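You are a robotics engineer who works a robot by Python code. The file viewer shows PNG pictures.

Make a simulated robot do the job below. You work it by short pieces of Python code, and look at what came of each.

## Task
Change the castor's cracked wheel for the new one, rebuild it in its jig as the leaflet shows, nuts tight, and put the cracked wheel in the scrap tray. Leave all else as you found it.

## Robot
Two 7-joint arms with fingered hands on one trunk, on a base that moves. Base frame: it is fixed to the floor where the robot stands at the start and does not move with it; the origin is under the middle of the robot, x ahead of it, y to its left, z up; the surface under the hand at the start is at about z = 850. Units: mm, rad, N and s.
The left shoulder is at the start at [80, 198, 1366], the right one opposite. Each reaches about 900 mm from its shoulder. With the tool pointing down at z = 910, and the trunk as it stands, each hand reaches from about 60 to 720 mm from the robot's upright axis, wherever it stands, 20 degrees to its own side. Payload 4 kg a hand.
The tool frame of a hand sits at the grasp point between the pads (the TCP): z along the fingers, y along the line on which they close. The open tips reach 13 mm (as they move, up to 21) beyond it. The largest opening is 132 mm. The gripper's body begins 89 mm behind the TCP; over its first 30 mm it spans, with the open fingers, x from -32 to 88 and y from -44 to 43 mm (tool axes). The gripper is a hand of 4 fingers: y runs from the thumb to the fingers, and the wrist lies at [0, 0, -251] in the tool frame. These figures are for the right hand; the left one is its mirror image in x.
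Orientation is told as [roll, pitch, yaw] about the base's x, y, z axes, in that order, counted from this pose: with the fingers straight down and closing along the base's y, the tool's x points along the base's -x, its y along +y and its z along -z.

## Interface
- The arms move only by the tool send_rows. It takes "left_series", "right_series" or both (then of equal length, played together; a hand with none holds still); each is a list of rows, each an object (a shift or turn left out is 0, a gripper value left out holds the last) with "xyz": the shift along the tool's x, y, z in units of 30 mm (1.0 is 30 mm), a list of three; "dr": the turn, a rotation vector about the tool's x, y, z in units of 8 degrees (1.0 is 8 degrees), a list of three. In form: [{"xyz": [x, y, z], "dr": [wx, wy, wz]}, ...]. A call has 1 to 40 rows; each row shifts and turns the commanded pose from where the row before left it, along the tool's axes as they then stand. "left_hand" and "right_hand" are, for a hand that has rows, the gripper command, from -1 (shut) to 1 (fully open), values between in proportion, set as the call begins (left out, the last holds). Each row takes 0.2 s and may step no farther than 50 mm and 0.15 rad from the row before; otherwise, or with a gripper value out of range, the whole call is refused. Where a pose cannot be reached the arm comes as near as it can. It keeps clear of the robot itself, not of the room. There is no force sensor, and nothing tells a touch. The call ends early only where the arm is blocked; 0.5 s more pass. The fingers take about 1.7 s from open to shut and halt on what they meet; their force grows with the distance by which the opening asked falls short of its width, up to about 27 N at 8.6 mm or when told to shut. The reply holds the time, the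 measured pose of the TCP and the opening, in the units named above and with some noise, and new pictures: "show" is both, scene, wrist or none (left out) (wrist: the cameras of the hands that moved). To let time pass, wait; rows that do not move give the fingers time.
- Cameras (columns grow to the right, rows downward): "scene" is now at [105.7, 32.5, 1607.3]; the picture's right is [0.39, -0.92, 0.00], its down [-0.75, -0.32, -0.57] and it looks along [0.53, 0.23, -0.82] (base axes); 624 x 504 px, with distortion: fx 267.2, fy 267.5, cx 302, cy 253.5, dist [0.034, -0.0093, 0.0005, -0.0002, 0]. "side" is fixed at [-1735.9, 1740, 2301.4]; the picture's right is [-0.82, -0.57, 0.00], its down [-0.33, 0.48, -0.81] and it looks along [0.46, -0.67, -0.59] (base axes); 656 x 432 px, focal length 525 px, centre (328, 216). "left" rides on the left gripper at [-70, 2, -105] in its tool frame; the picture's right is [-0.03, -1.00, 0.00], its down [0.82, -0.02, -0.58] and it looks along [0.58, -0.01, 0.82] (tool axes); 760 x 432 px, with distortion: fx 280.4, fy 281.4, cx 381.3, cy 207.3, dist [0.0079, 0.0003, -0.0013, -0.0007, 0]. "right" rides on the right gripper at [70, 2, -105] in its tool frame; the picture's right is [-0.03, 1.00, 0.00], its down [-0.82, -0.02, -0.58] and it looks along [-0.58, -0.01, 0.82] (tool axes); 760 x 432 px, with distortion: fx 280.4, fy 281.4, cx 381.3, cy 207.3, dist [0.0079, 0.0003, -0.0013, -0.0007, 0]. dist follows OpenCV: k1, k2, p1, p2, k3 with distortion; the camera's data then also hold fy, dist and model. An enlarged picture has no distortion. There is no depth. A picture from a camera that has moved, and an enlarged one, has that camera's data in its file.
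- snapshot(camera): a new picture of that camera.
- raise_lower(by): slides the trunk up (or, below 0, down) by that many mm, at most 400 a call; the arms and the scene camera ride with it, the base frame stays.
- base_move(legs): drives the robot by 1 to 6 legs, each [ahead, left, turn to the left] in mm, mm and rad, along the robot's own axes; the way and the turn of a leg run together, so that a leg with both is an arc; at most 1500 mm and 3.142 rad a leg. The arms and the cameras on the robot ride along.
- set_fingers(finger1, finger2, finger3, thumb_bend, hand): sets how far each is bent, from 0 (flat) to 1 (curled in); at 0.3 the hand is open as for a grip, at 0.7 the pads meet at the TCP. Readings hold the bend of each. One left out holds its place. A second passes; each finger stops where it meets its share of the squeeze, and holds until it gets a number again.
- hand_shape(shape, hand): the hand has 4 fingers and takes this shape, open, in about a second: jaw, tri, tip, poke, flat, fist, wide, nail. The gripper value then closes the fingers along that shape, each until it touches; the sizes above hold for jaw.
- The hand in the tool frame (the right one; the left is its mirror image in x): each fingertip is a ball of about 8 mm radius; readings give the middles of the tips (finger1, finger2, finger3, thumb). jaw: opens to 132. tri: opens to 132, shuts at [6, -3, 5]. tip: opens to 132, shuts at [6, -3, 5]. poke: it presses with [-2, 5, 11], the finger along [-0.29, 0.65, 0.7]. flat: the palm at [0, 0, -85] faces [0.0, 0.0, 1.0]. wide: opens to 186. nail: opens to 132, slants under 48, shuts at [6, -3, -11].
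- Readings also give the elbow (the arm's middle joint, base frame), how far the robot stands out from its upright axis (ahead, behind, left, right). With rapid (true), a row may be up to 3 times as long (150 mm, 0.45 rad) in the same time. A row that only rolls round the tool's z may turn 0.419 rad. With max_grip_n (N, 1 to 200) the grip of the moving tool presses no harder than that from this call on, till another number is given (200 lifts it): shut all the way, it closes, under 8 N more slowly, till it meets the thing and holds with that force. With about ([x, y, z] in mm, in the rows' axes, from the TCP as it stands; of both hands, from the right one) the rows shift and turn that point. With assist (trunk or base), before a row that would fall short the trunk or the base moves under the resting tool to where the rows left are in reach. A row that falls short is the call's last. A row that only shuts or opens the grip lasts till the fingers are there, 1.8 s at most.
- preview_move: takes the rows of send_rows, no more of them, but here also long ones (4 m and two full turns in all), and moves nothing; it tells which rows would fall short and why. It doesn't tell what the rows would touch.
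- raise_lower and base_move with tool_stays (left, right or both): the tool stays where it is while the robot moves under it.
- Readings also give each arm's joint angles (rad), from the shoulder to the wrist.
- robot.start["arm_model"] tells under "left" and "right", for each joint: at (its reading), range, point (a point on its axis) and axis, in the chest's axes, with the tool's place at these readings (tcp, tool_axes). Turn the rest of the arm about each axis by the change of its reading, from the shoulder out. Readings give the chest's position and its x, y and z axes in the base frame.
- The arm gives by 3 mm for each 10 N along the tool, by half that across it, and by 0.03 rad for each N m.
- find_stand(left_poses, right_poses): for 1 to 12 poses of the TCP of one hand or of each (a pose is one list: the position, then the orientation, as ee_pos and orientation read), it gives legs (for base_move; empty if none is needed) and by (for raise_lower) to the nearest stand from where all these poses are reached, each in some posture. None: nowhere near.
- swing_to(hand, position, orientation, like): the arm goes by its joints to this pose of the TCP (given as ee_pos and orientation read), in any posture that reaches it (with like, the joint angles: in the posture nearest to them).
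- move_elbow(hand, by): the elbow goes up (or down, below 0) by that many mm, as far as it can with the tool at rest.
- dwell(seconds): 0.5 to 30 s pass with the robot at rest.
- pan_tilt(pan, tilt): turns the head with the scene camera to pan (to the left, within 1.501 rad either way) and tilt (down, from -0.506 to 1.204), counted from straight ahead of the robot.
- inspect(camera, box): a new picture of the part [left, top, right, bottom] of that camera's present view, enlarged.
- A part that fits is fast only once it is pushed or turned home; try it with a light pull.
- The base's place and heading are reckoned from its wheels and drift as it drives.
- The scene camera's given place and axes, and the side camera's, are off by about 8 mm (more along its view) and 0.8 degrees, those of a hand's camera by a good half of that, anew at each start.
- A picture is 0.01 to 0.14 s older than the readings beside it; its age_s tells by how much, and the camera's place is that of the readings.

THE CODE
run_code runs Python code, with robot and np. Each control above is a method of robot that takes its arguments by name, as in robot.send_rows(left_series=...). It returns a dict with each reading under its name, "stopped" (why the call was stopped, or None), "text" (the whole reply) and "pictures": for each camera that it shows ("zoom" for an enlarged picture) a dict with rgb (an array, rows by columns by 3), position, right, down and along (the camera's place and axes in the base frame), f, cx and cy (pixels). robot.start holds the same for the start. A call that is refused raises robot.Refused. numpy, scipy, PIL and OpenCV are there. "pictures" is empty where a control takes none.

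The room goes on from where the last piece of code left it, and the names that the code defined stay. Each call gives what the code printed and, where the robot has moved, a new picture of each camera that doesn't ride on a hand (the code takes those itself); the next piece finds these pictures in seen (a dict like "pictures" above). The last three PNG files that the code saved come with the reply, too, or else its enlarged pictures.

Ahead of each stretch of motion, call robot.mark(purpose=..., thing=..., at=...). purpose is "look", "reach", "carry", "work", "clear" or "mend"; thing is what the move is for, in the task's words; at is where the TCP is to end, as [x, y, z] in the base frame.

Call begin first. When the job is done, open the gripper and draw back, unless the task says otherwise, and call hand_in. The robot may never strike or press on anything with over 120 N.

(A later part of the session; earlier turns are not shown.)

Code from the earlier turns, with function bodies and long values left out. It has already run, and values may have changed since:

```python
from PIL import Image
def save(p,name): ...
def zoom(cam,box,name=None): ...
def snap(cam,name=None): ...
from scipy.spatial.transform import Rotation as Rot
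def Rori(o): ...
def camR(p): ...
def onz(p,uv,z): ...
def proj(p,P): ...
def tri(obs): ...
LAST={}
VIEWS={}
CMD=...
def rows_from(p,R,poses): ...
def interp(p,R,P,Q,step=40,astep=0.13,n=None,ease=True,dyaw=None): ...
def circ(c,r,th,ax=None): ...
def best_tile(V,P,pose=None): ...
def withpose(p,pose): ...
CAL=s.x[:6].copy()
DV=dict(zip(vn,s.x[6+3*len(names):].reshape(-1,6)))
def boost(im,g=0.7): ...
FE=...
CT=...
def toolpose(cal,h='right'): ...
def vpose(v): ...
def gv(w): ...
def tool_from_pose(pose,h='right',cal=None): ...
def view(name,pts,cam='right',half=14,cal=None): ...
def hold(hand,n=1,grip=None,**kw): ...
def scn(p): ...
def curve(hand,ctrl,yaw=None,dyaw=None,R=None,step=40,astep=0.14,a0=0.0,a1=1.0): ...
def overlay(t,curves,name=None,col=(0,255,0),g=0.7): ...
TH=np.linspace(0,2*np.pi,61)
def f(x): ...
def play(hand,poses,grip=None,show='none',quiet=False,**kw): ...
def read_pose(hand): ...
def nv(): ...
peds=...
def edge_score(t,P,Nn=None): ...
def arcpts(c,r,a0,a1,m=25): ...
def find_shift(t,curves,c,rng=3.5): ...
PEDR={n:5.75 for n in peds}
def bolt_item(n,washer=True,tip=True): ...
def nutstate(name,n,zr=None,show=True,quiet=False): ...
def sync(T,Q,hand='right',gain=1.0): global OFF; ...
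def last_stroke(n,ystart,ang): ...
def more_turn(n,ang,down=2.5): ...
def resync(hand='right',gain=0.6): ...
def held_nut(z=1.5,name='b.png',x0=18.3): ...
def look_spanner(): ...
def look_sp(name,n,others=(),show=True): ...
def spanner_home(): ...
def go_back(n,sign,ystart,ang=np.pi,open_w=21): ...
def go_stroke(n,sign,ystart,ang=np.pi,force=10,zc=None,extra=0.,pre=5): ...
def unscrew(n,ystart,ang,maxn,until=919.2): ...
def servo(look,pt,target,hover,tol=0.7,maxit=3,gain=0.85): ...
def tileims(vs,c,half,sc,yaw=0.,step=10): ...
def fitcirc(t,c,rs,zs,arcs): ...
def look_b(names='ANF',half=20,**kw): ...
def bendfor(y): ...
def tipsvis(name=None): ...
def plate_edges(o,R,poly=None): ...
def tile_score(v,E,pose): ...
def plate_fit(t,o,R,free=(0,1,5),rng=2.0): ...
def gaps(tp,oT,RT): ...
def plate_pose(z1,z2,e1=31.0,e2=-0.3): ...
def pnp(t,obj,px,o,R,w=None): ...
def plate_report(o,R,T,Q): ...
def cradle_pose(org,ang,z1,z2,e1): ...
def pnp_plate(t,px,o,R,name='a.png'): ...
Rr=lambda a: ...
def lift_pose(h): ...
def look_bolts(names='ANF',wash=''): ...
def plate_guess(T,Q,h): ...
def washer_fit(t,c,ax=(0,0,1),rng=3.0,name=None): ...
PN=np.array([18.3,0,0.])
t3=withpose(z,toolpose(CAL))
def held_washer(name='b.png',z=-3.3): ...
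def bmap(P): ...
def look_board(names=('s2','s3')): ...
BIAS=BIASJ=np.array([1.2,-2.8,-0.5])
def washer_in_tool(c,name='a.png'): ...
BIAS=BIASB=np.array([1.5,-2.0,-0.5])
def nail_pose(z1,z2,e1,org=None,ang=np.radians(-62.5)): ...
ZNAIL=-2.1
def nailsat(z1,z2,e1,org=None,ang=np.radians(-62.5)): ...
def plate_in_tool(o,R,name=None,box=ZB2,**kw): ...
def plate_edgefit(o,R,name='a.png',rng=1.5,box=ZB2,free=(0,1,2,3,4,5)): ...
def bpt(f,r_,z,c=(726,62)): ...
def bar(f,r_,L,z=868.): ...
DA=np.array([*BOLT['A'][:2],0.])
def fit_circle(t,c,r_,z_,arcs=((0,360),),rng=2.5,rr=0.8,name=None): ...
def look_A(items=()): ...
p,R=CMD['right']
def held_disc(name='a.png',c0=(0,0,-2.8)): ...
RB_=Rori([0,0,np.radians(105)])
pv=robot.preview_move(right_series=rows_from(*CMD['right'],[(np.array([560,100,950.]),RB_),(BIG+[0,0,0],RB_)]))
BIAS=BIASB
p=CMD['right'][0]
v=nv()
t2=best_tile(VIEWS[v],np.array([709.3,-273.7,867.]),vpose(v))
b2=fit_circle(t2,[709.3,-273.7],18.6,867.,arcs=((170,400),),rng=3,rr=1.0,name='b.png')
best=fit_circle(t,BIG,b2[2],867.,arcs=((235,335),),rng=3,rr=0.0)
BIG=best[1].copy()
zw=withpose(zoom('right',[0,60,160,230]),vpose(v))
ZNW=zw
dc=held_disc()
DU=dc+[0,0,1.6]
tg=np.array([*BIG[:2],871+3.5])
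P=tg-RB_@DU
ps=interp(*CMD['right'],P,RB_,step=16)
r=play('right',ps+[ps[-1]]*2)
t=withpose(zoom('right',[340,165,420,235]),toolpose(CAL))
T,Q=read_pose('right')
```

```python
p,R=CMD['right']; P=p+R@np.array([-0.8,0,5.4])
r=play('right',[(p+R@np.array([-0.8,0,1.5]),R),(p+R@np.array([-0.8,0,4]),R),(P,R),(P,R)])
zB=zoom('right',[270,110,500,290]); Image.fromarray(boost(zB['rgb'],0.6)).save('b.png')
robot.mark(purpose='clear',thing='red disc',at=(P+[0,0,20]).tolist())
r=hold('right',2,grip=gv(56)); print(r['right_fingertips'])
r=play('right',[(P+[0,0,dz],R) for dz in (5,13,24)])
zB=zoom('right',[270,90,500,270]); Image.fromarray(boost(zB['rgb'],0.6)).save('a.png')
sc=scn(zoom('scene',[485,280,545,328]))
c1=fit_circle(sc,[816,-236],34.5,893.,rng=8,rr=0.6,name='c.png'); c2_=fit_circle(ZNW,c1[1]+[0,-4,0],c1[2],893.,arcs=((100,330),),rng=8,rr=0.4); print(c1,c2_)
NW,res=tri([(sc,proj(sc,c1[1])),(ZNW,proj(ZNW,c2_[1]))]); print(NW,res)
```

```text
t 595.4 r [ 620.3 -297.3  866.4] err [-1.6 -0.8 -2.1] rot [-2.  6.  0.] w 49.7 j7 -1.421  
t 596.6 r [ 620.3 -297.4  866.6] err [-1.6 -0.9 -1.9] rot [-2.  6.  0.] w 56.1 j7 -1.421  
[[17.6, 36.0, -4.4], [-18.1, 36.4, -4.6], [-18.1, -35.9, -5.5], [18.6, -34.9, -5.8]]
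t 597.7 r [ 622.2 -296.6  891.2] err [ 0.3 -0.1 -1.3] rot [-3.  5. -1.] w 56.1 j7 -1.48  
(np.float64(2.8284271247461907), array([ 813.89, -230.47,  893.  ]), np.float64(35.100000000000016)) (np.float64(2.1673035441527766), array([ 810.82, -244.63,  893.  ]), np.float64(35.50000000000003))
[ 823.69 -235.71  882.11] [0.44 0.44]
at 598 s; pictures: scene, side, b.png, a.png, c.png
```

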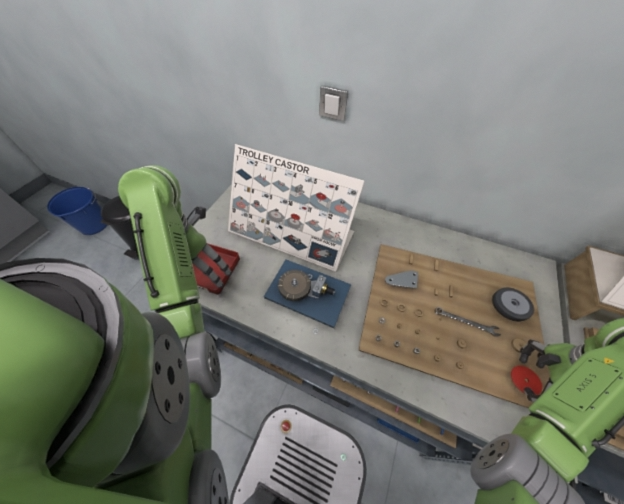

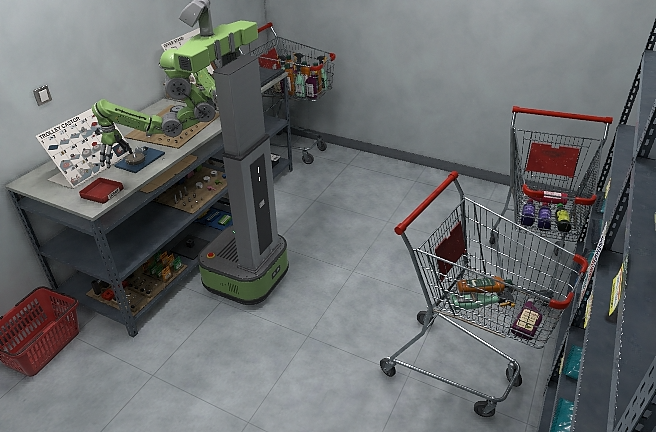

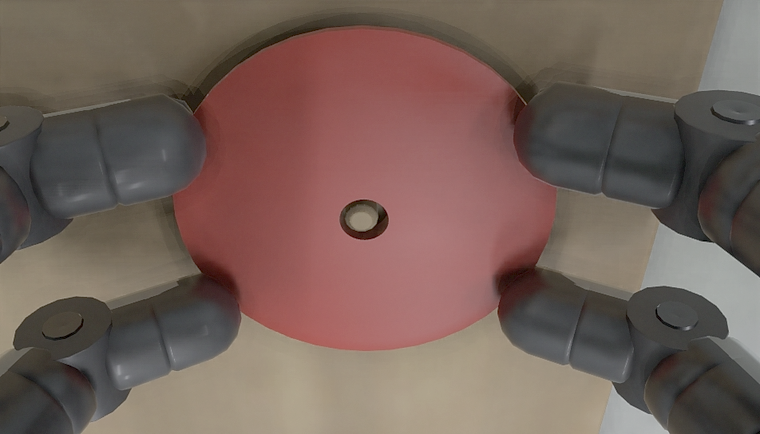

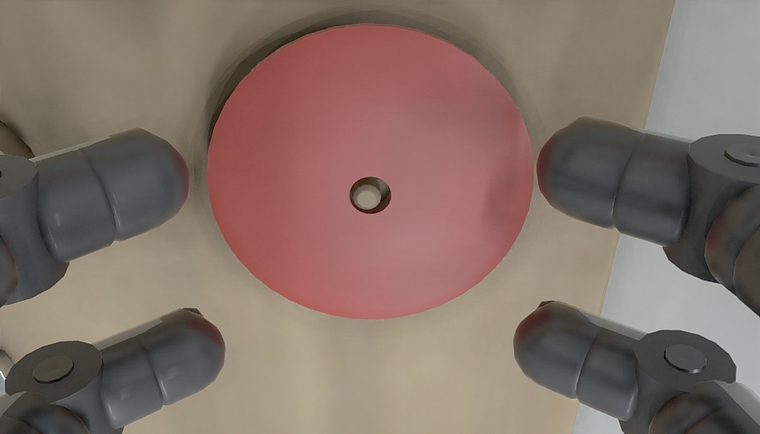

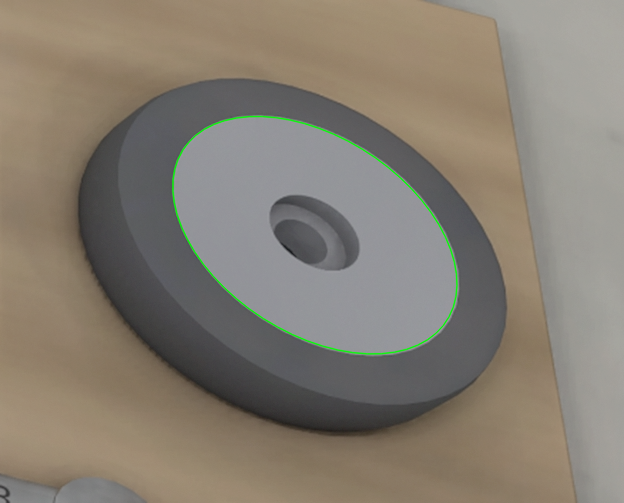

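```python
BIAS=BIASJ; resync(gain=0.5); p=CMD['right'][0]
tgt=DA-RB_@PN; tgt[2]=896.7+ZNAIL
robot.mark(purpose='reach',thing='top bearing',at=tgt.tolist())
ps=curve('right',[p+[-10,10,60],[570,-20,975],tgt+[6,-70,75],tgt+[0,0,34]],R=RB_,step=46)
r=play('right',ps+[ps[-1]]*2,grip=gv(23))
v,T,Q=look_A(); print(T-tgt); sync(T,Q,gain=0.7)
tB=best_tile(VIEWS[v],DA+[0,0,899],vpose(v)); bb=fit_circle(tB,DA,10.9,898.7,arcs=((-190,40),),rr=0.4,name='b.png'); print(bb)
ps=interp(*CMD['right'],tgt+[0.2,0.3,5],RB_,n=4)
r=play('right',ps+[ps[-1]]*2); print(r['right_fingertips'])
v,T,Q=look_A(); print(T-tgt)
def bearing_in_tool(c,name='a.png',rng=2.5):
    t3=withpose(zoom('right',[315,110,450,205]),toolpose(CAL)); c=np.array(c,float)
    cv=[arcpts(c,10.7,-60,60),arcpts(c,9.3,-60,60),arcpts(c,6.0,-100,100),arcpts(c,9.3,150,210),arcpts(c,10.7,155,205)]; uv,s=find_shift(t3,cv,c,rng); P=onz(t3,uv,c[2])
    overlay(t3,[k+P-c for k in cv],name); print('bearing top in tool',P,'expected',c,'%.1f'%s); return P
bt=bearing_in_tool(Q.T@(DA+[0,0,898.7]-T))
```

```text
t 602.0 r [524.2 346.2 925.4] err [ 2.5 -0.8 -3.2] rot [-1.  4. -1.] w 23.1 j7 -0.014  
w189 TCP [523.07 345.38 927.57] off [ 1.39 -1.63 -1.03] bias [ 1.5  -2.95 -0.59] res [('bA', 2.3, [-0.1, -0.1])]
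[ 1.39 -1.63 32.97]
(np.float64(2.6082186496080406), array([525.86, 328.42, 898.7 ]), np.float64(11.299999999999997))
t 603.6 r [521.4 347.1 897.1] err [-0.5 -0.2 -2.5] rot [-1.  4. -1.] w 23.1 j7 0.066  
[[17.5, 18.8, -11.4], [-17.9, 20.8, -11.3], [-18.1, -20.2, -11.1], [18.8, -20.0, -10.0]]
w190 TCP [522.73 348.71 897.64] off [ 0.86  1.4  -1.96] bias [ 1.46 -3.02 -0.65] res [('bA', 2.6, [-0.1, -0.1])]
[1.06 1.7  3.04]
bearing top in tool [19.67  1.38 -1.02] expected [19.67  1.45 -1.02] 1.8
at 604 s; pictures: scene, side, b.png, a.png
```

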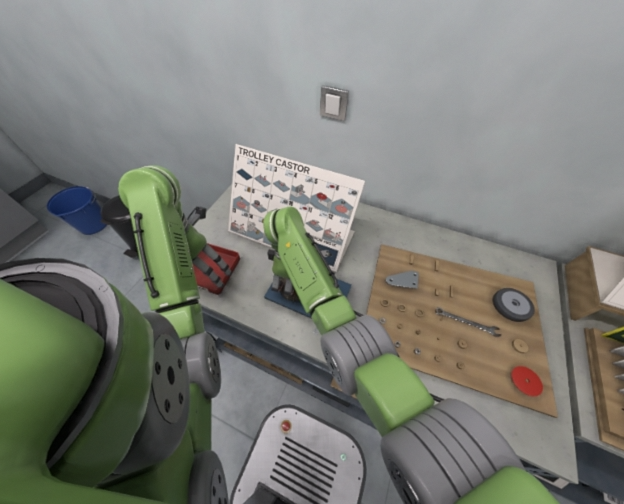

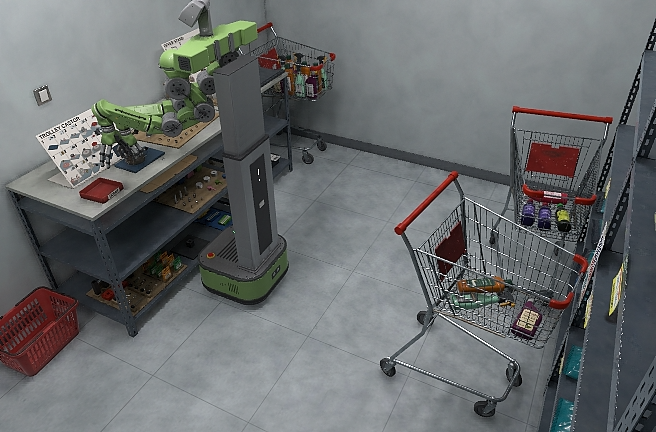

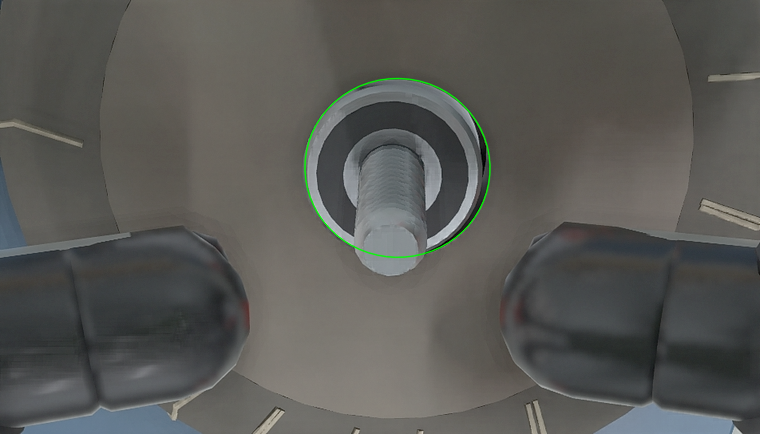

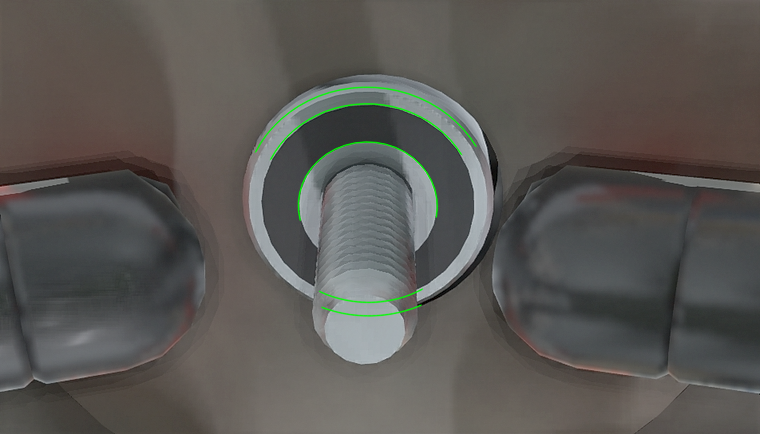

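```python
p,R=CMD['right']; P=p+R@np.array([1.3,1.3,3.7])
r=play('right',[(p+R@np.array([1.3,1.3,1.5]),R),(P,R),(P,R)]); print(r['right_fingertips'])
v,T,Q=look_A(); bt=bearing_in_tool(Q.T@(DA+[0,0,898.7]-T),'b.png')
if abs(bt[0]-18.3)>0.8:
    P=P+R@np.array([(bt[0]-18.3)*0.9,0,0]); play('right',[(P,R)],quiet=True)
r=hold('right',4,grip=-1,max_grip_n=4); print(r['right_fingertips'])
robot.mark(purpose='carry',thing='top bearing',at=(P+[0,0,32]).tolist())
r=play('right',[(P+[0,0,dz],R) for dz in (3,8,13,13)]); print(r['right_fingertips'])
bt=bearing_in_tool([18.3,0,-4.1])
z3=zoom('side',[118,138,160,166],'c.png')
```

```text
t 604.8 r [522.7 347.8 894.7] err [ 1.7  2.1 -1.2] rot [ 0.  2. -1.] w 23.2 j7 0.068  
[[17.5, 18.8, -11.4], [-17.9, 20.8, -11.3], [-18.1, -20.2, -11.1], [19.3, -18.7, -10.7]]
w191 TCP [522.38 346.06 895.43] off [ 1.43  0.34 -0.47] bias [ 1.57 -2.09 -0.11] res [('bA', 2.7, [-0.2, 0.2])]
bearing top in tool [16.89  0.36 -3.26] expected [17.2   0.42 -3.26] 1.9
t 606.7 r [522.3 348.3 895.8] err [ 1.7  1.4 -0.1] rot [ 0.  2. -1.] w 9.6 j7 0.073  
[[17.6, 16.1, -11.1], [-18.0, 6.7, -11.5], [-18.1, -6.5, -10.4], [18.8, -18.0, -10.7]]
t 608.0 r [521.1 349.4 907.5] err [ 0.5  2.5 -1.4] rot [-0.  4. -1.] w 1.6 j7 0.045  
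[[17.9, 9.6, -12.4], [-17.5, 4.6, -10.3], [-17.8, -5.9, -9.9], [19.2, -10.9, -12.0]]
bearing top in tool [20.54  1.61 -4.1 ] expected [18.3  0.  -4.1] 1.2
at 608 s; pictures: scene, side, b.png, a.png, c.png
```

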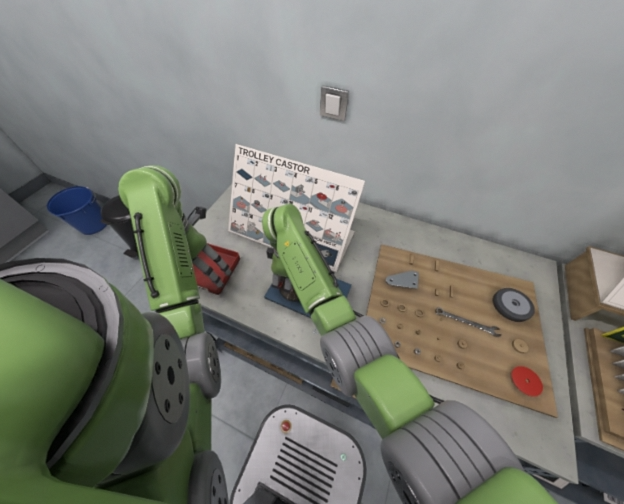

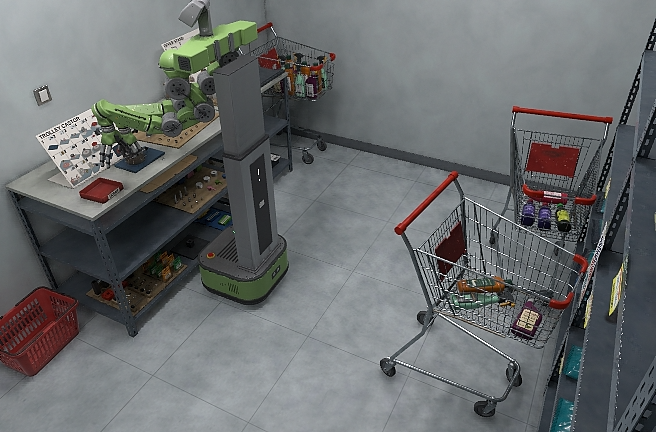

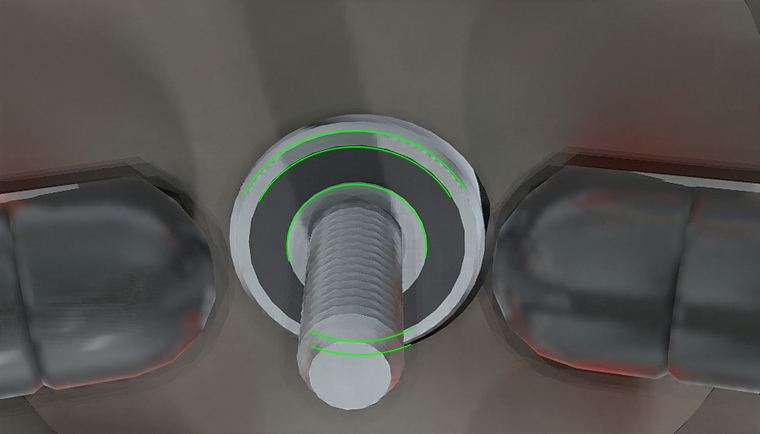

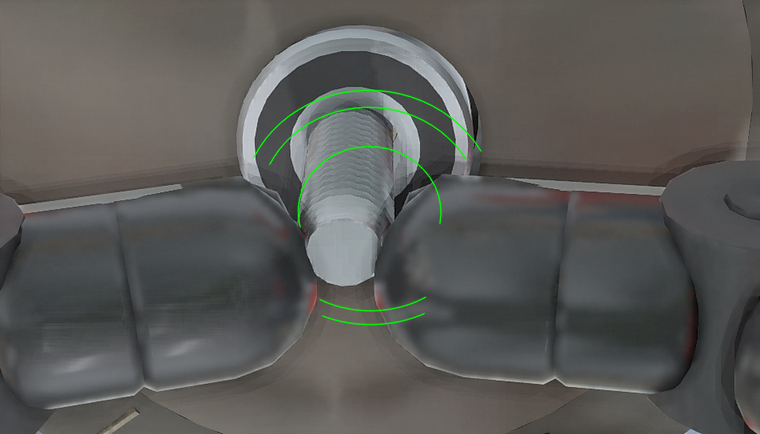

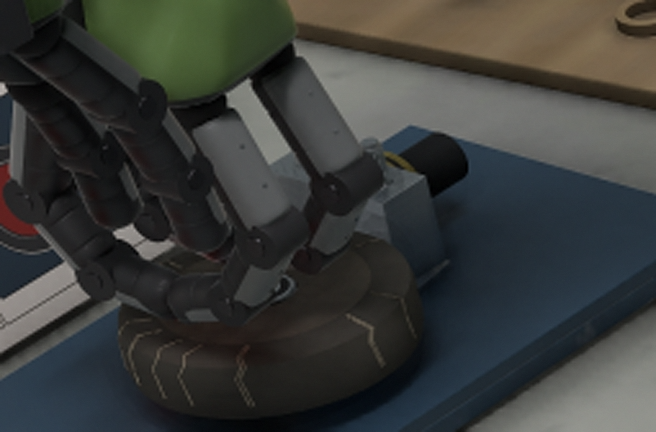

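```python
robot.mark(purpose='mend',thing='top bearing',at=P.tolist())
r=hold('right',1,grip=gv(20),quiet=True)
r=play('right',[(P+[0,0,dz],R) for dz in (8,3,0.3,0.3,0.3)]); print(r['right_fingertips'])
v,T,Q=look_A(); bt=bearing_in_tool(Q.T@(DA+[0,0,898.7]-T),'b.png')
if abs(bt[0]-18.3)>0.8 or abs(bt[1])>1.0:
    P=P+R@np.array([(bt[0]-18.3)*0.8,bt[1]*0.8,0]); play('right',[(P+[0,0,0.3],R)]*2)
r=hold('right',5,grip=-1,max_grip_n=9); print(r['right_fingertips'])
bt=bearing_in_tool([18.3,0,-3.6])
```

```text
t 610.5 r [519.9 350.4 893.8] err [-0.7  3.5 -2.4] rot [ 0.  2. -1.] w 19.4 j7 0.079  
[[17.7, 18.0, -10.7], [-18.1, 17.7, -11.2], [-18.3, -17.5, -10.7], [19.6, -18.2, -11.0]]
w192 TCP [520.88 349.01 895.5 ] off [ 0.26  2.07 -0.7 ] bias [ 2.35 -2.59 -0.51] res [('bA', 2.6, [-0.3, -0.0])]
bearing top in tool [20.53  0.09 -3.21] expected [20.43 -0.23 -3.21] 1.8
t 611.0 r [521.4 347.2 894.4] err [ 0.4  2.  -1.8] rot [-0.  4. -1.] w 19.4 j7 0.07  
t 612.9 r [521.5 347.2 894.2] err [ 0.5  2.  -2. ] rot [ 0.  2. -1.] w 2.6 j7 0.07  
[[18.6, 10.1, -13.4], [-17.9, 3.5, -12.7], [-17.9, -3.4, -12.2], [19.2, -9.8, -13.0]]
bearing top in tool [17.68 -0.2  -3.6 ] expected [18.3  0.  -3.6] 1.7
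at 613 s; pictures: scene, side, b.png, a.png
```

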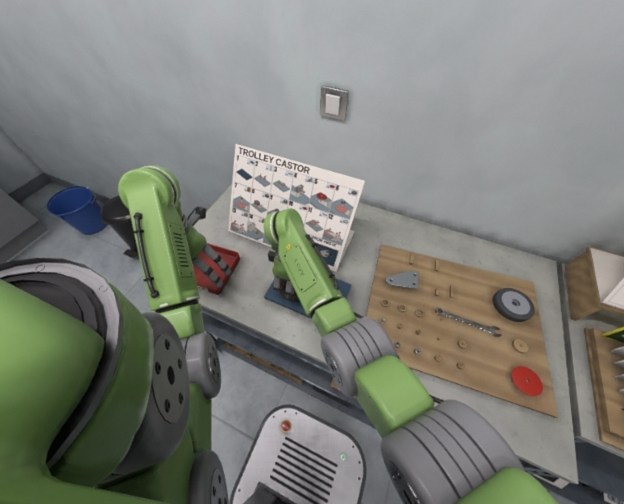

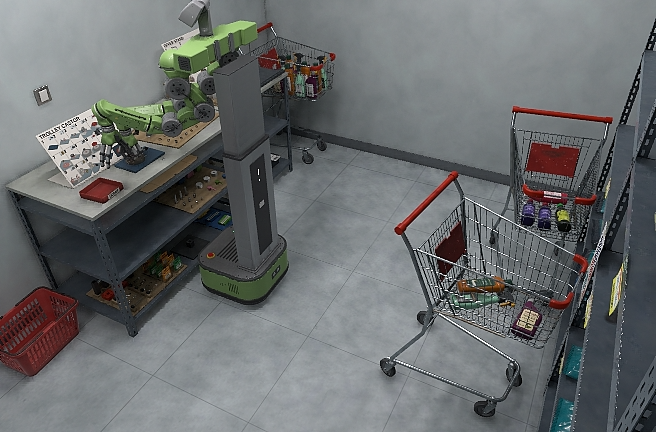

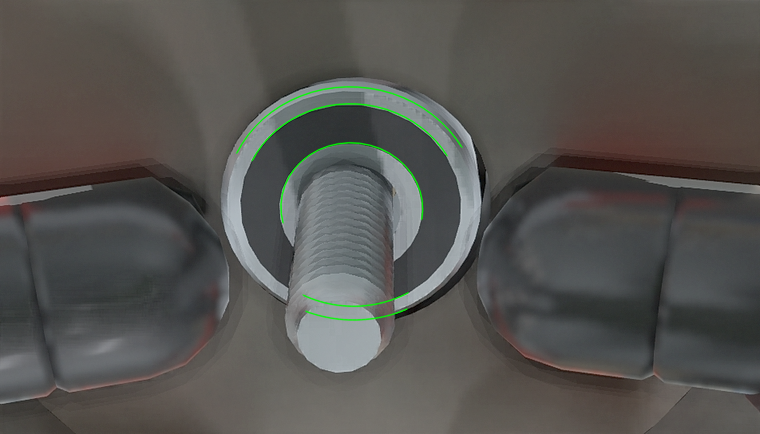

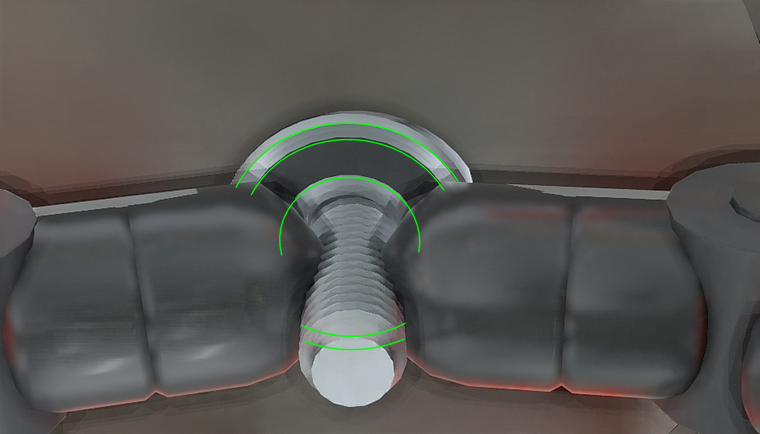

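```python
r=hold('right',1,grip=gv(21),quiet=True); print(r['right_fingertips'],r['right_ee_pos'])
P=P+[0,0,-1.9]
r=play('right',[(P,R)]*2); print(r['right_fingertips'])
z3=zoom('side',[122,145,146,161],'c.png')
v,T,Q=look_A(); bt=bearing_in_tool(Q.T@(DA+[0,0,898.7]-T),'b.png')
r=hold('right',3,grip=gv(10),max_grip_n=9); print(r['right_fingertips'])
bt=bearing_in_tool([18.3,0,-4.6])
```

```text
[[17.4, 17.5, -10.4], [-17.6, 17.9, -11.1], [-19.0, -18.0, -10.7], [19.0, -19.8, -10.4]] [520.1, 349.6, 895.0]
t 615.2 r [522.5 348.8 894.1] err [1.5 3.6 0.1] rot [ 1.  1. -1.] w 21.0 j7 0.075  
[[17.4, 17.5, -10.4], [-17.9, 19.3, -10.8], [-19.0, -18.0, -10.7], [18.5, -17.8, -11.9]]
w193 TCP [522.02 348.5  893.31] off [ 1.01  3.3  -0.69] bias [ 1.82 -3.39 -0.93] res [('bA', 2.8, [-0.2, -0.3])]
bearing top in tool [19.01  0.93 -5.4 ] expected [19.64  0.74 -5.4 ] 1.8
t 616.3 r [522.5 348.6 894. ] err [1.5 3.4 0. ] rot [-1.  2. -1.] w 11.6 j7 0.075  
[[17.6, 15.5, -11.4], [-17.9, 6.7, -14.1], [-17.6, -7.3, -14.3], [19.2, -14.4, -11.1]]
bearing top in tool [18.51  0.62 -4.6 ] expected [18.3  0.  -4.6] 1.9
at 616 s; pictures: scene, side, c.png, b.png, a.png
```

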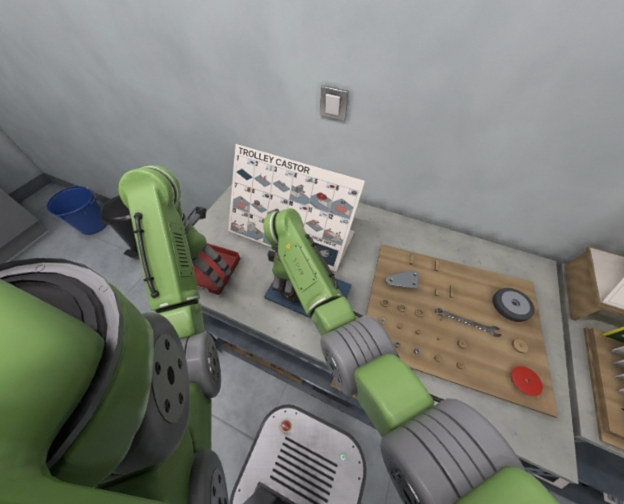

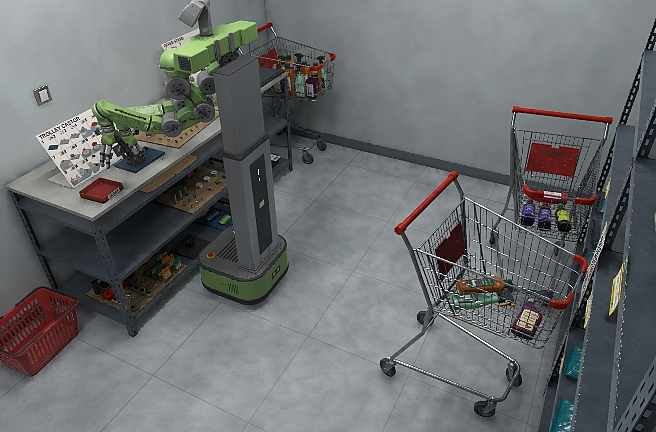

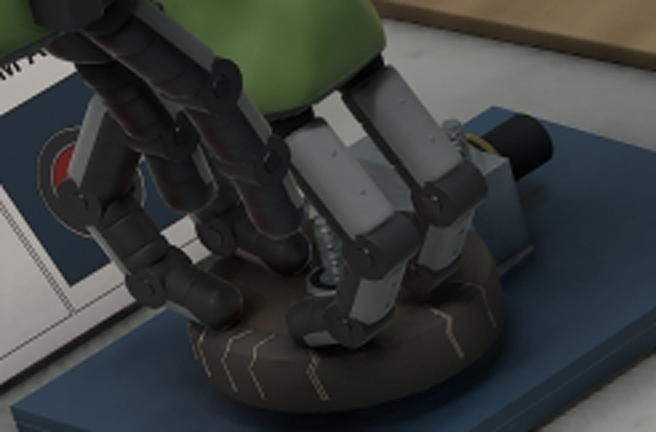

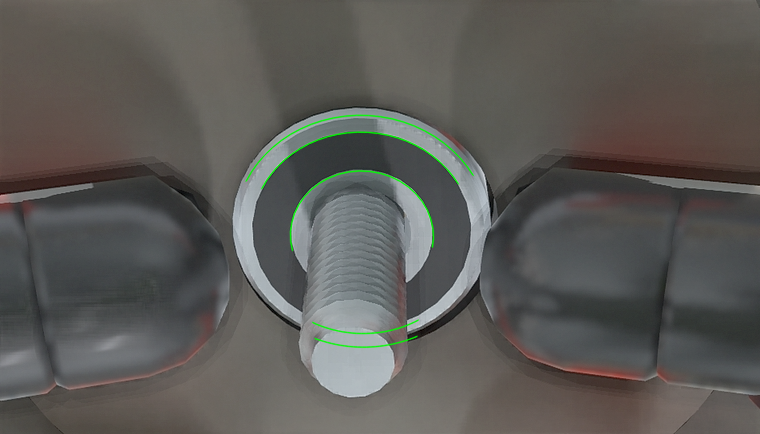

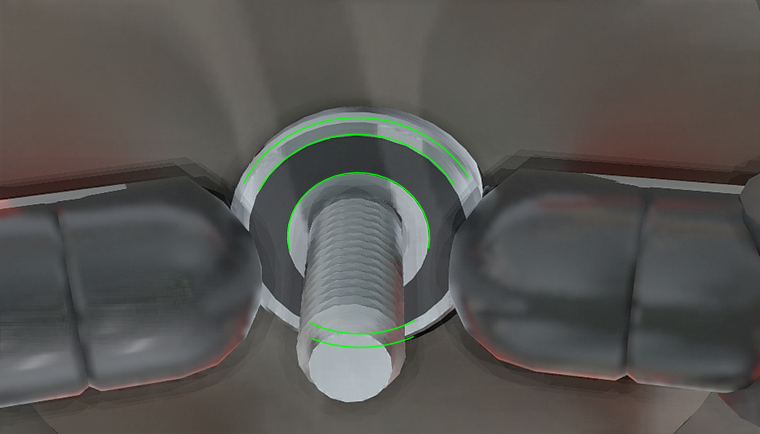

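```python
import inspect as _i
P0=CMD['right'][0].copy()
robot.mark(purpose='carry',thing='top bearing',at=[571.5,-153.5,880])
R_=CMD['right'][1]
ps=[(P0+[0,0,d],R_) for d in (3,7,13,21,32)]
r=play('right',ps,max_grip_n=5)
print(tipsvis.__doc__); print({k:v for k,v in LAST.items() if k.startswith('right')})
save(snap('right'),'b.png')
t=zoom('right',[290,90,480,240]); save(t,'a.png')
```

```text
t 617.7 r [520.  347.  925.7] err [-1.   1.8 -0.3] rot [ 0.  2. -1.] w 11.1 j7 -0.012  
lateral place of the four ball tips in the tool frame, from the hand camera (inner edge of each ball)
{'right_ee_pos': [518.4, 349.3, 926.1], 'right_orientation': [0.002, -0.001, 1.832], 'right_grip_width': 11.1, 'right_shape': 'nail', 'right_bend': [0.71, 0.74, 0.74, 0.55], 'right_fingertips': [[18.5, 15.4, -10.8], [-17.5, 9.6, -13.5], [-17.9, -8.4, -12.7], [19.2, -14.4, -11.1]], 'right_joint angles': [-0.843, 0.733, 0.15, 0.855, 2.393, 2.155, -0.012], 'right_elbow': [352.7, 87.9, 1162.7], "right joints allow a turn about the tool's z of": [2.967, -3.142]}
at 618 s; pictures: scene, side, b.png, a.png
```

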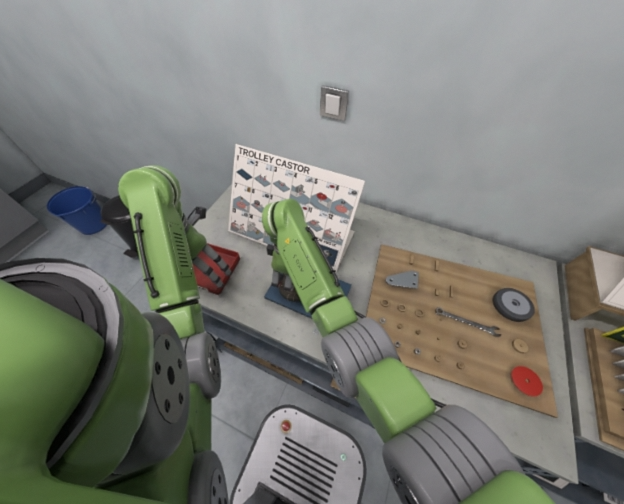

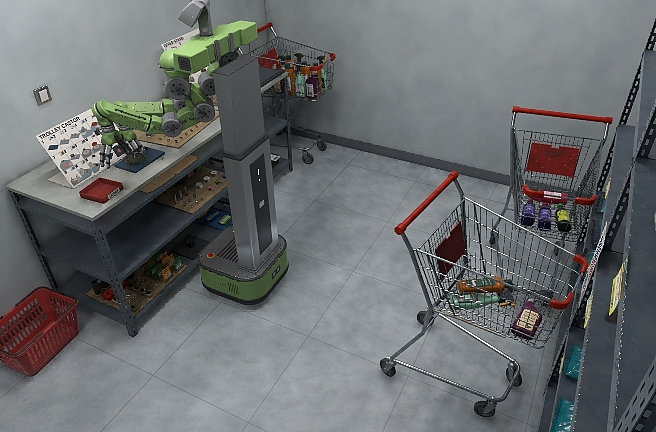

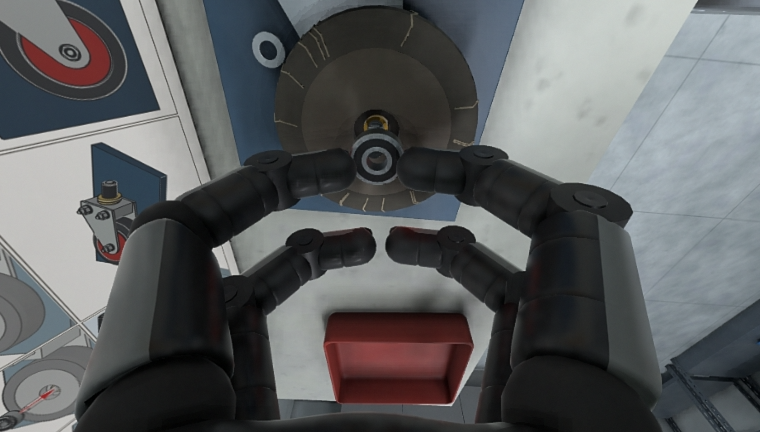

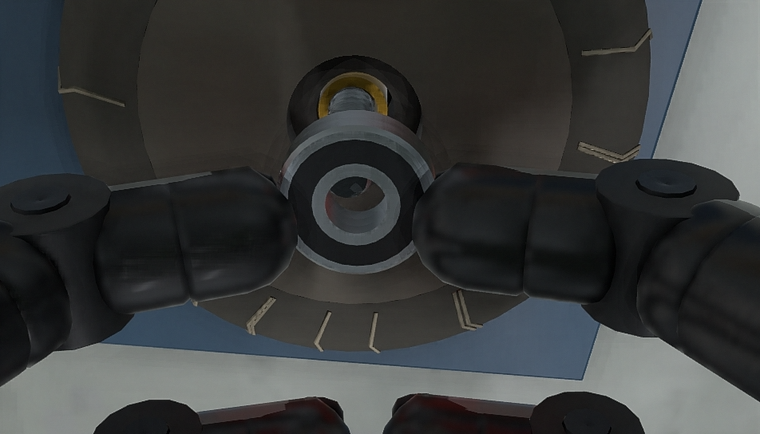

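```python
PB=bearing_in_tool([18.5,0.6,-3.5],'a.png')
for z in (-5,-4,-3,-2,-1):
    t3=withpose(zoom('right',[315,110,450,205]),toolpose(CAL)) if z==-5 else t3
    c=np.array([18.5,0.6,z]); cv=[arcpts(c,10.7,-60,60),arcpts(c,9.3,-60,60),arcpts(c,6.0,-100,100),arcpts(c,9.3,150,210),arcpts(c,10.7,155,205)]; uv,s=find_shift(t3,cv,c,3.5); print(z,onz(t3,uv,z),s)
print(peds['m2'],PEDR['m2'],FE['m2'])
```

```text
bearing top in tool [18.34  0.2  -3.5 ] expected [18.5  0.6 -3.5] 2.5
-5 [19.16  0.2  -5.  ] 2.4069661852552353
-4 [18.58  0.25 -4.  ] 2.483945334856224
-3 [18.13  0.21 -3.  ] 2.5214152762729856
-2 [17.64  0.05 -2.  ] 2.5429146495032318
-1 [17.17  0.02 -1.  ] 2.4823279755077836
[ 571.52 -153.54] 7.7 (array([ 571.52, -153.54,  871.2 ]), [2.4])
at 618 s; pictures: a.png
```

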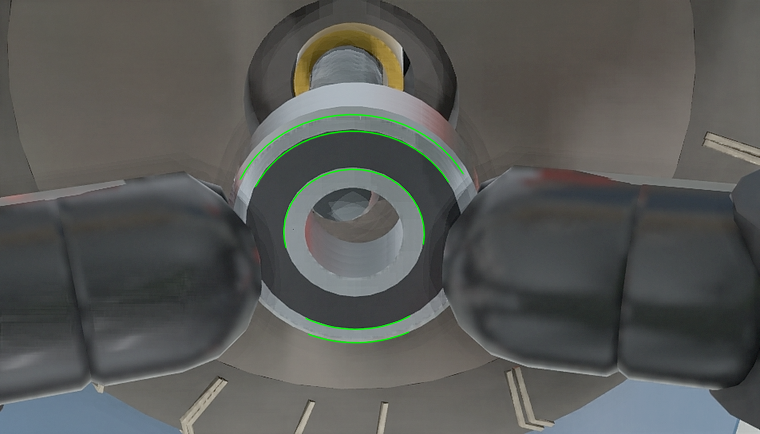

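```python
PBb=np.array([18.1,0.2,4.0])   # bearing bottom centre in tool
resync(gain=0.5); BIAS=BIASB.copy(); resync(gain=0.0)
yB=np.radians(105); Q=Rori([0,0,yB]); tgt=np.array([*peds['m2'],866.5])
P=tgt+[0,0,12]-Q@PBb
robot.mark(purpose='carry',thing='top bearing',at=list(tgt-Q@PBb))
p=CMD['right'][0]
ps=curve('right',[p+[0,0,40],P+[0,40,75],P],yaw=yB,step=45)
print([x[0].round(0).tolist() for x in ps])
r=play('right',ps+[(P,Q)]*2)
T,Q2=look_board(('m1','m2')); print(T+Q2@PBb-tgt)
PB=bearing_in_tool([18.1,0.2,-3.0],'a.png'); save(snap('right'),'b.png')
```

```text
[[522.0, 330.0, 938.0], [526.0, 289.0, 945.0], [531.0, 247.0, 948.0], [535.0, 206.0, 949.0], [539.0, 164.0, 949.0], [544.0, 122.0, 947.0], [548.0, 80.0, 945.0], [552.0, 39.0, 940.0], [556.0, -3.0, 934.0], [560.0, -44.0, 927.0], [563.0, -84.0, 915.0], [566.0, -122.0, 898.0], [567.0, -136.0, 882.0]]
t 621.7 r [ 565.7 -131.9  880.2] err [-1.3  4.1 -2.3] rot [-0.  4. -1.] w 10.5 j7 -1.148  
w194 TCP [ 565.76 -130.79  878.7 ] off [-1.26  5.21 -3.8 ] bias [ 1.85 -1.15 -1.06] res [('m1', 1.5, [4.2, -0.6]), ('m2', 1.3, [-6.1, 0.6])]
[-1.22  5.22  8.18]
bearing top in tool [20.6  -1.63 -3.  ] expected [18.1  0.2 -3. ] 0.7
at 622 s; pictures: scene, side, a.png, b.png
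```

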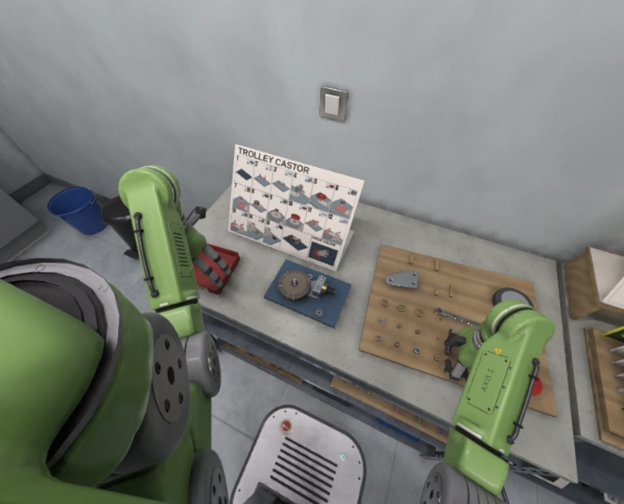

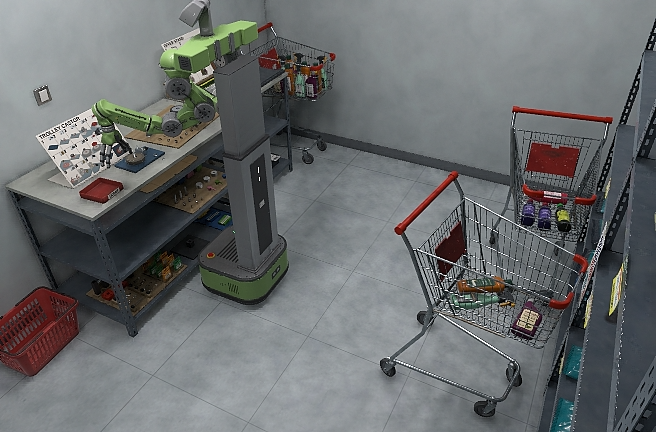

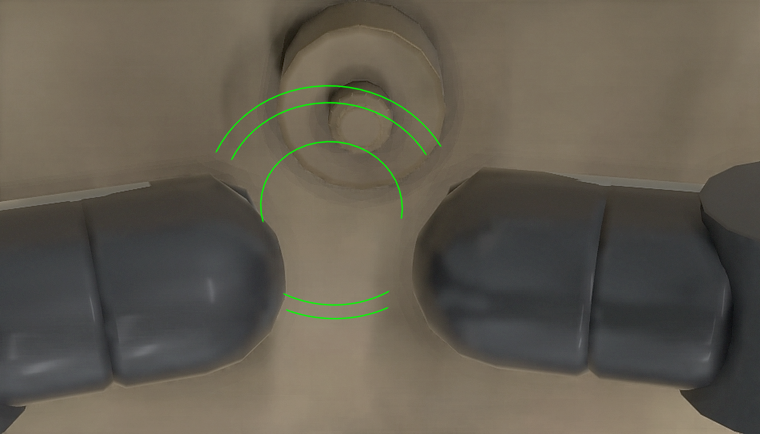

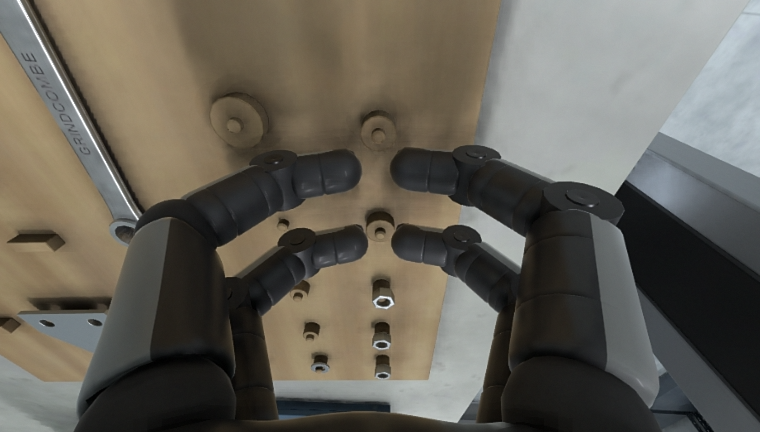

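```python
t=zoom('scene',[260,255,360,330]); save(t,'a.png')
t2=zoom('scene',[305,300,335,324]); save(t2,'b.png')
t4=zoom('side',[118,138,170,176]); save(t4,'c.png')
```

```text
at 622 s; pictures: a.png, b.png, c.png
```

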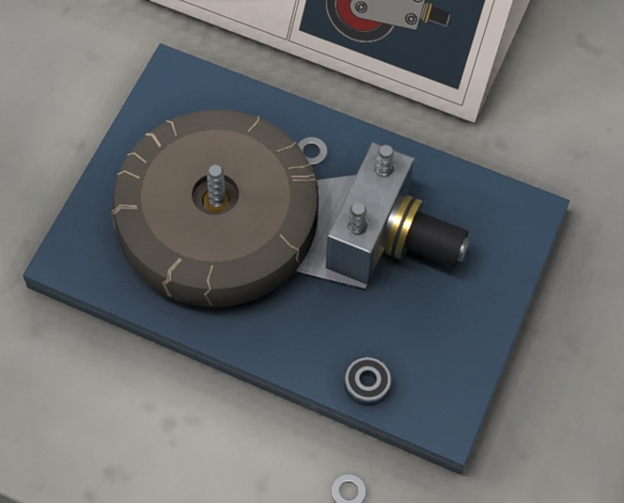

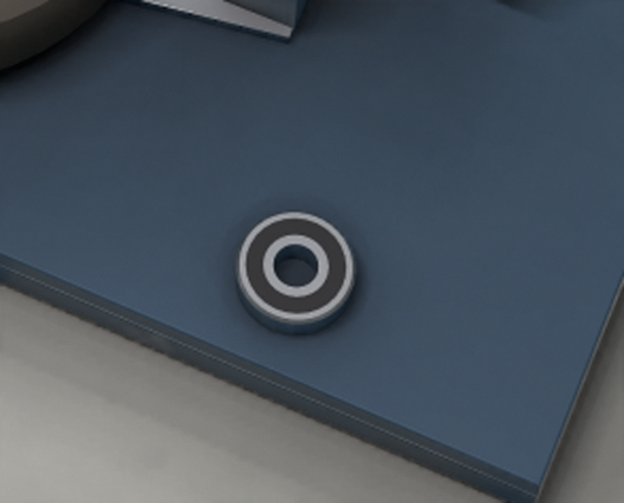

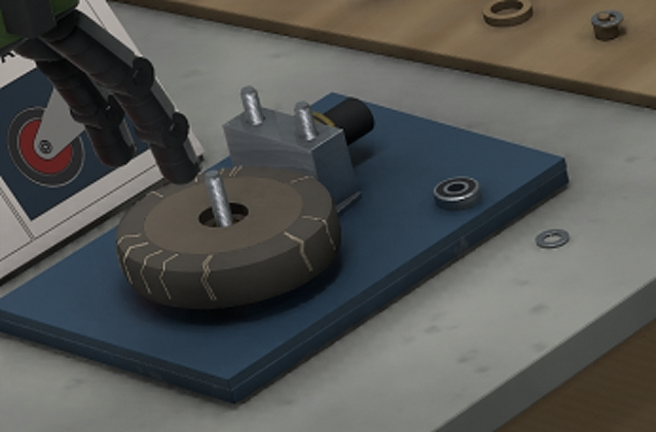

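```python
ts=scn(t2); 
c=onz(ts,np.array([296,267.]),871.); print('bearing',c)
b=fit_circle(ts,c,6.0,871.,rng=2.0,rr=0.4); print(b); BRG=b[1].copy()
save(snap('left'),'a.png')
tt=zoom('scene',[170,225,260,305]); save(tt,'b.png')
t5=zoom('side',[68,168,134,212]); save(t5,'c.png')
print({k:v for k,v in LAST.items() if k.startswith('left') or 'chest' in k})
pl,Rl=CMD['left']
for yw in (98.2,-81.8,117.5):
    Q=Rori([0,0,np.radians(yw)]); P=np.array([526.4,329.3,887.5])
    ps=curve('left',[P+[0,0,140],P+[0,0,60],P],yaw=np.radians(yw),step=45,a0=0,a1=0.7)
    rr=robot.preview_move(left_series=rows_from(pl,Rl,ps)); print(yw,len(ps),rr['text'][:700])
```

```text
bearing [493.59 224.33 871.  ]
(np.float64(2.8284271247461907), array([493.95, 224.79, 871.  ]), np.float64(5.8))
{'left_ee_pos': [373.4, 520.6, 1032.2], 'left_orientation': [-0.001, 0.002, 0.158], 'left_grip_width': 132.0, 'left_shape': 'jaw', 'left_bend': [0.3, 0.3, 0.3, 0.3], 'left_fingertips': [[-18.1, 73.6, 4.3], [17.5, 73.8, 5.1], [18.2, -74.6, 5.0], [-17.8, -74.9, 5.3]], 'left_joint angles': [0.707, -0.628, 1.632, 1.059, 1.829, 2.88, 2.691], 'left_elbow': [184.5, 302.8, 1173.4], 'chest position': [100.2, 48.3, 1367.5], 'chest axes': [[0.9876, 0.1569, -0.0013], [-0.1569, 0.9876, -0.0004], [0.0012, 0.0006, 1.0]], 'left hand out of reach, approached as far as the arm can': 'row 1'}
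98.2 15 left hand would fall short: row 3, 4, 5, 6, 7, 8, 9, 10, 11, 12, 13 (row 3: joint 3, 6, 7 at its end (1 is at the shoulder); short by 17.0 mm and 0.122 rad; another posture of the arm reaches the last pose; with assist the robot looks for a place from which the rows are in reach)
left fingertips at the last pose, as now bent (base frame): [[450.0, 336.0, 882.0], [455.0, 300.0, 882.0], [602.0, 321.0, 883.0], [596.0, 357.0, 883.0]]
-81.8 15 every row is in reach
left fingertips at the last pose, as now bent (base frame): [[602.0, 322.0, 882.0], [596.0, 357.0, 882.0], [450.0, 336.0, 882.0], [455.0, 300.0, 882.0]]
117.5 17 left hand would fall short: row 3, 4, 5, 6, 7, 8, 9, 10, 11, 12, 13, 14, 15 (row 3: joint 3, 6, 7 at its end (1 is at the shoulder); short by 14.0 mm and 0.122 rad; another posture of the arm reaches the last pose; with assist the robot looks for a place from which the rows are in reach)
left fingertips at the last pose, as now bent (base frame): [[452.0, 310.0, 882.0], [468.0, 278.0, 882.0], [600.0, 347.0, 882.0], [583.0, 379.0, 882.0]]
at 622 s; pictures: scene, side, a.png, b.png, c.png
```

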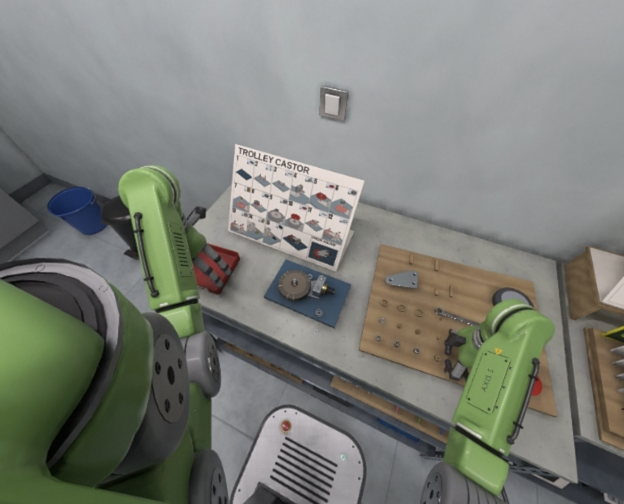

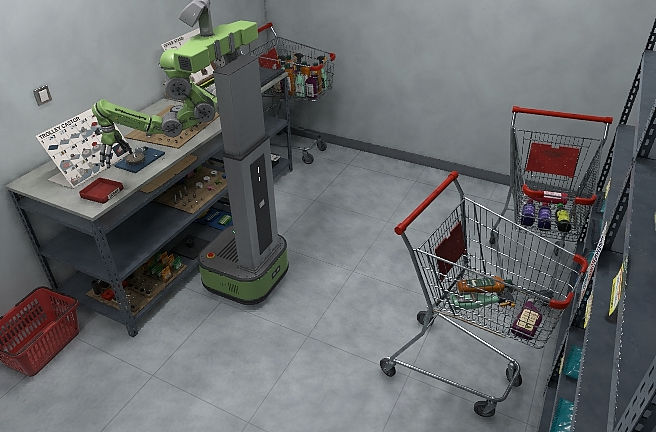

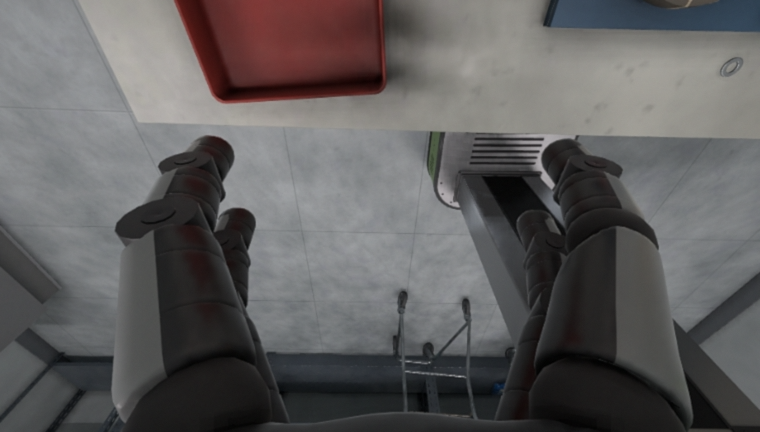

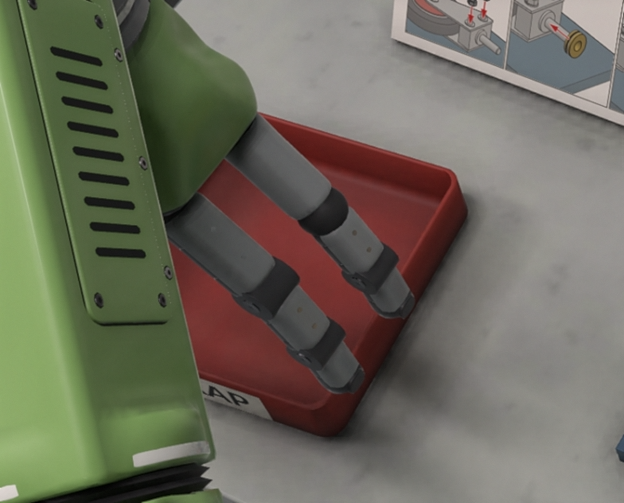

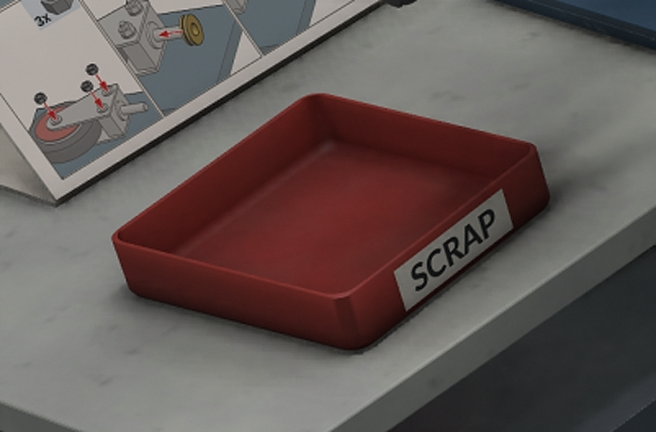

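```python
print(CT, CAL)
def ballsil(pose,c,r=8.,th=TH):
    d=np.array(c,float)-pose[0]; L=np.linalg.norm(d); u=d/L
    return circ(np.array(c)-u*r*r/L,r*np.sqrt(1-(r/L)**2),th,u)
LT=np.array([[-18.1,74,5],[18.1,74,5],[18.1,-74,5],[-18.1,-74,5]],float)
tl1=zoom('left',[150,120,290,260]); tl2=zoom('left',[490,120,630,260])
for t_,nm in ((tl1,'a.png'),(tl2,'b.png')):
    ps=toolpose(np.zeros(6),'left'); tp=withpose(t_,ps); overlay(tp,[ballsil(ps,c) for c in LT],nm)
```

```text
{'right': [array([  70.,    2., -105.]), array([[-0.03, -0.82, -0.58],
       [ 1.  , -0.02, -0.01],
       [-0.  , -0.58,  0.82]])], 'left': [array([ -70.,    2., -105.]), array([[-0.03,  0.82,  0.58],
       [-1.  , -0.02, -0.01],
       [ 0.  , -0.58,  0.82]])]} [  2.67   0.86   2.42  -6.19 -13.26  -1.72]
at 622 s; pictures: a.png, b.png
```

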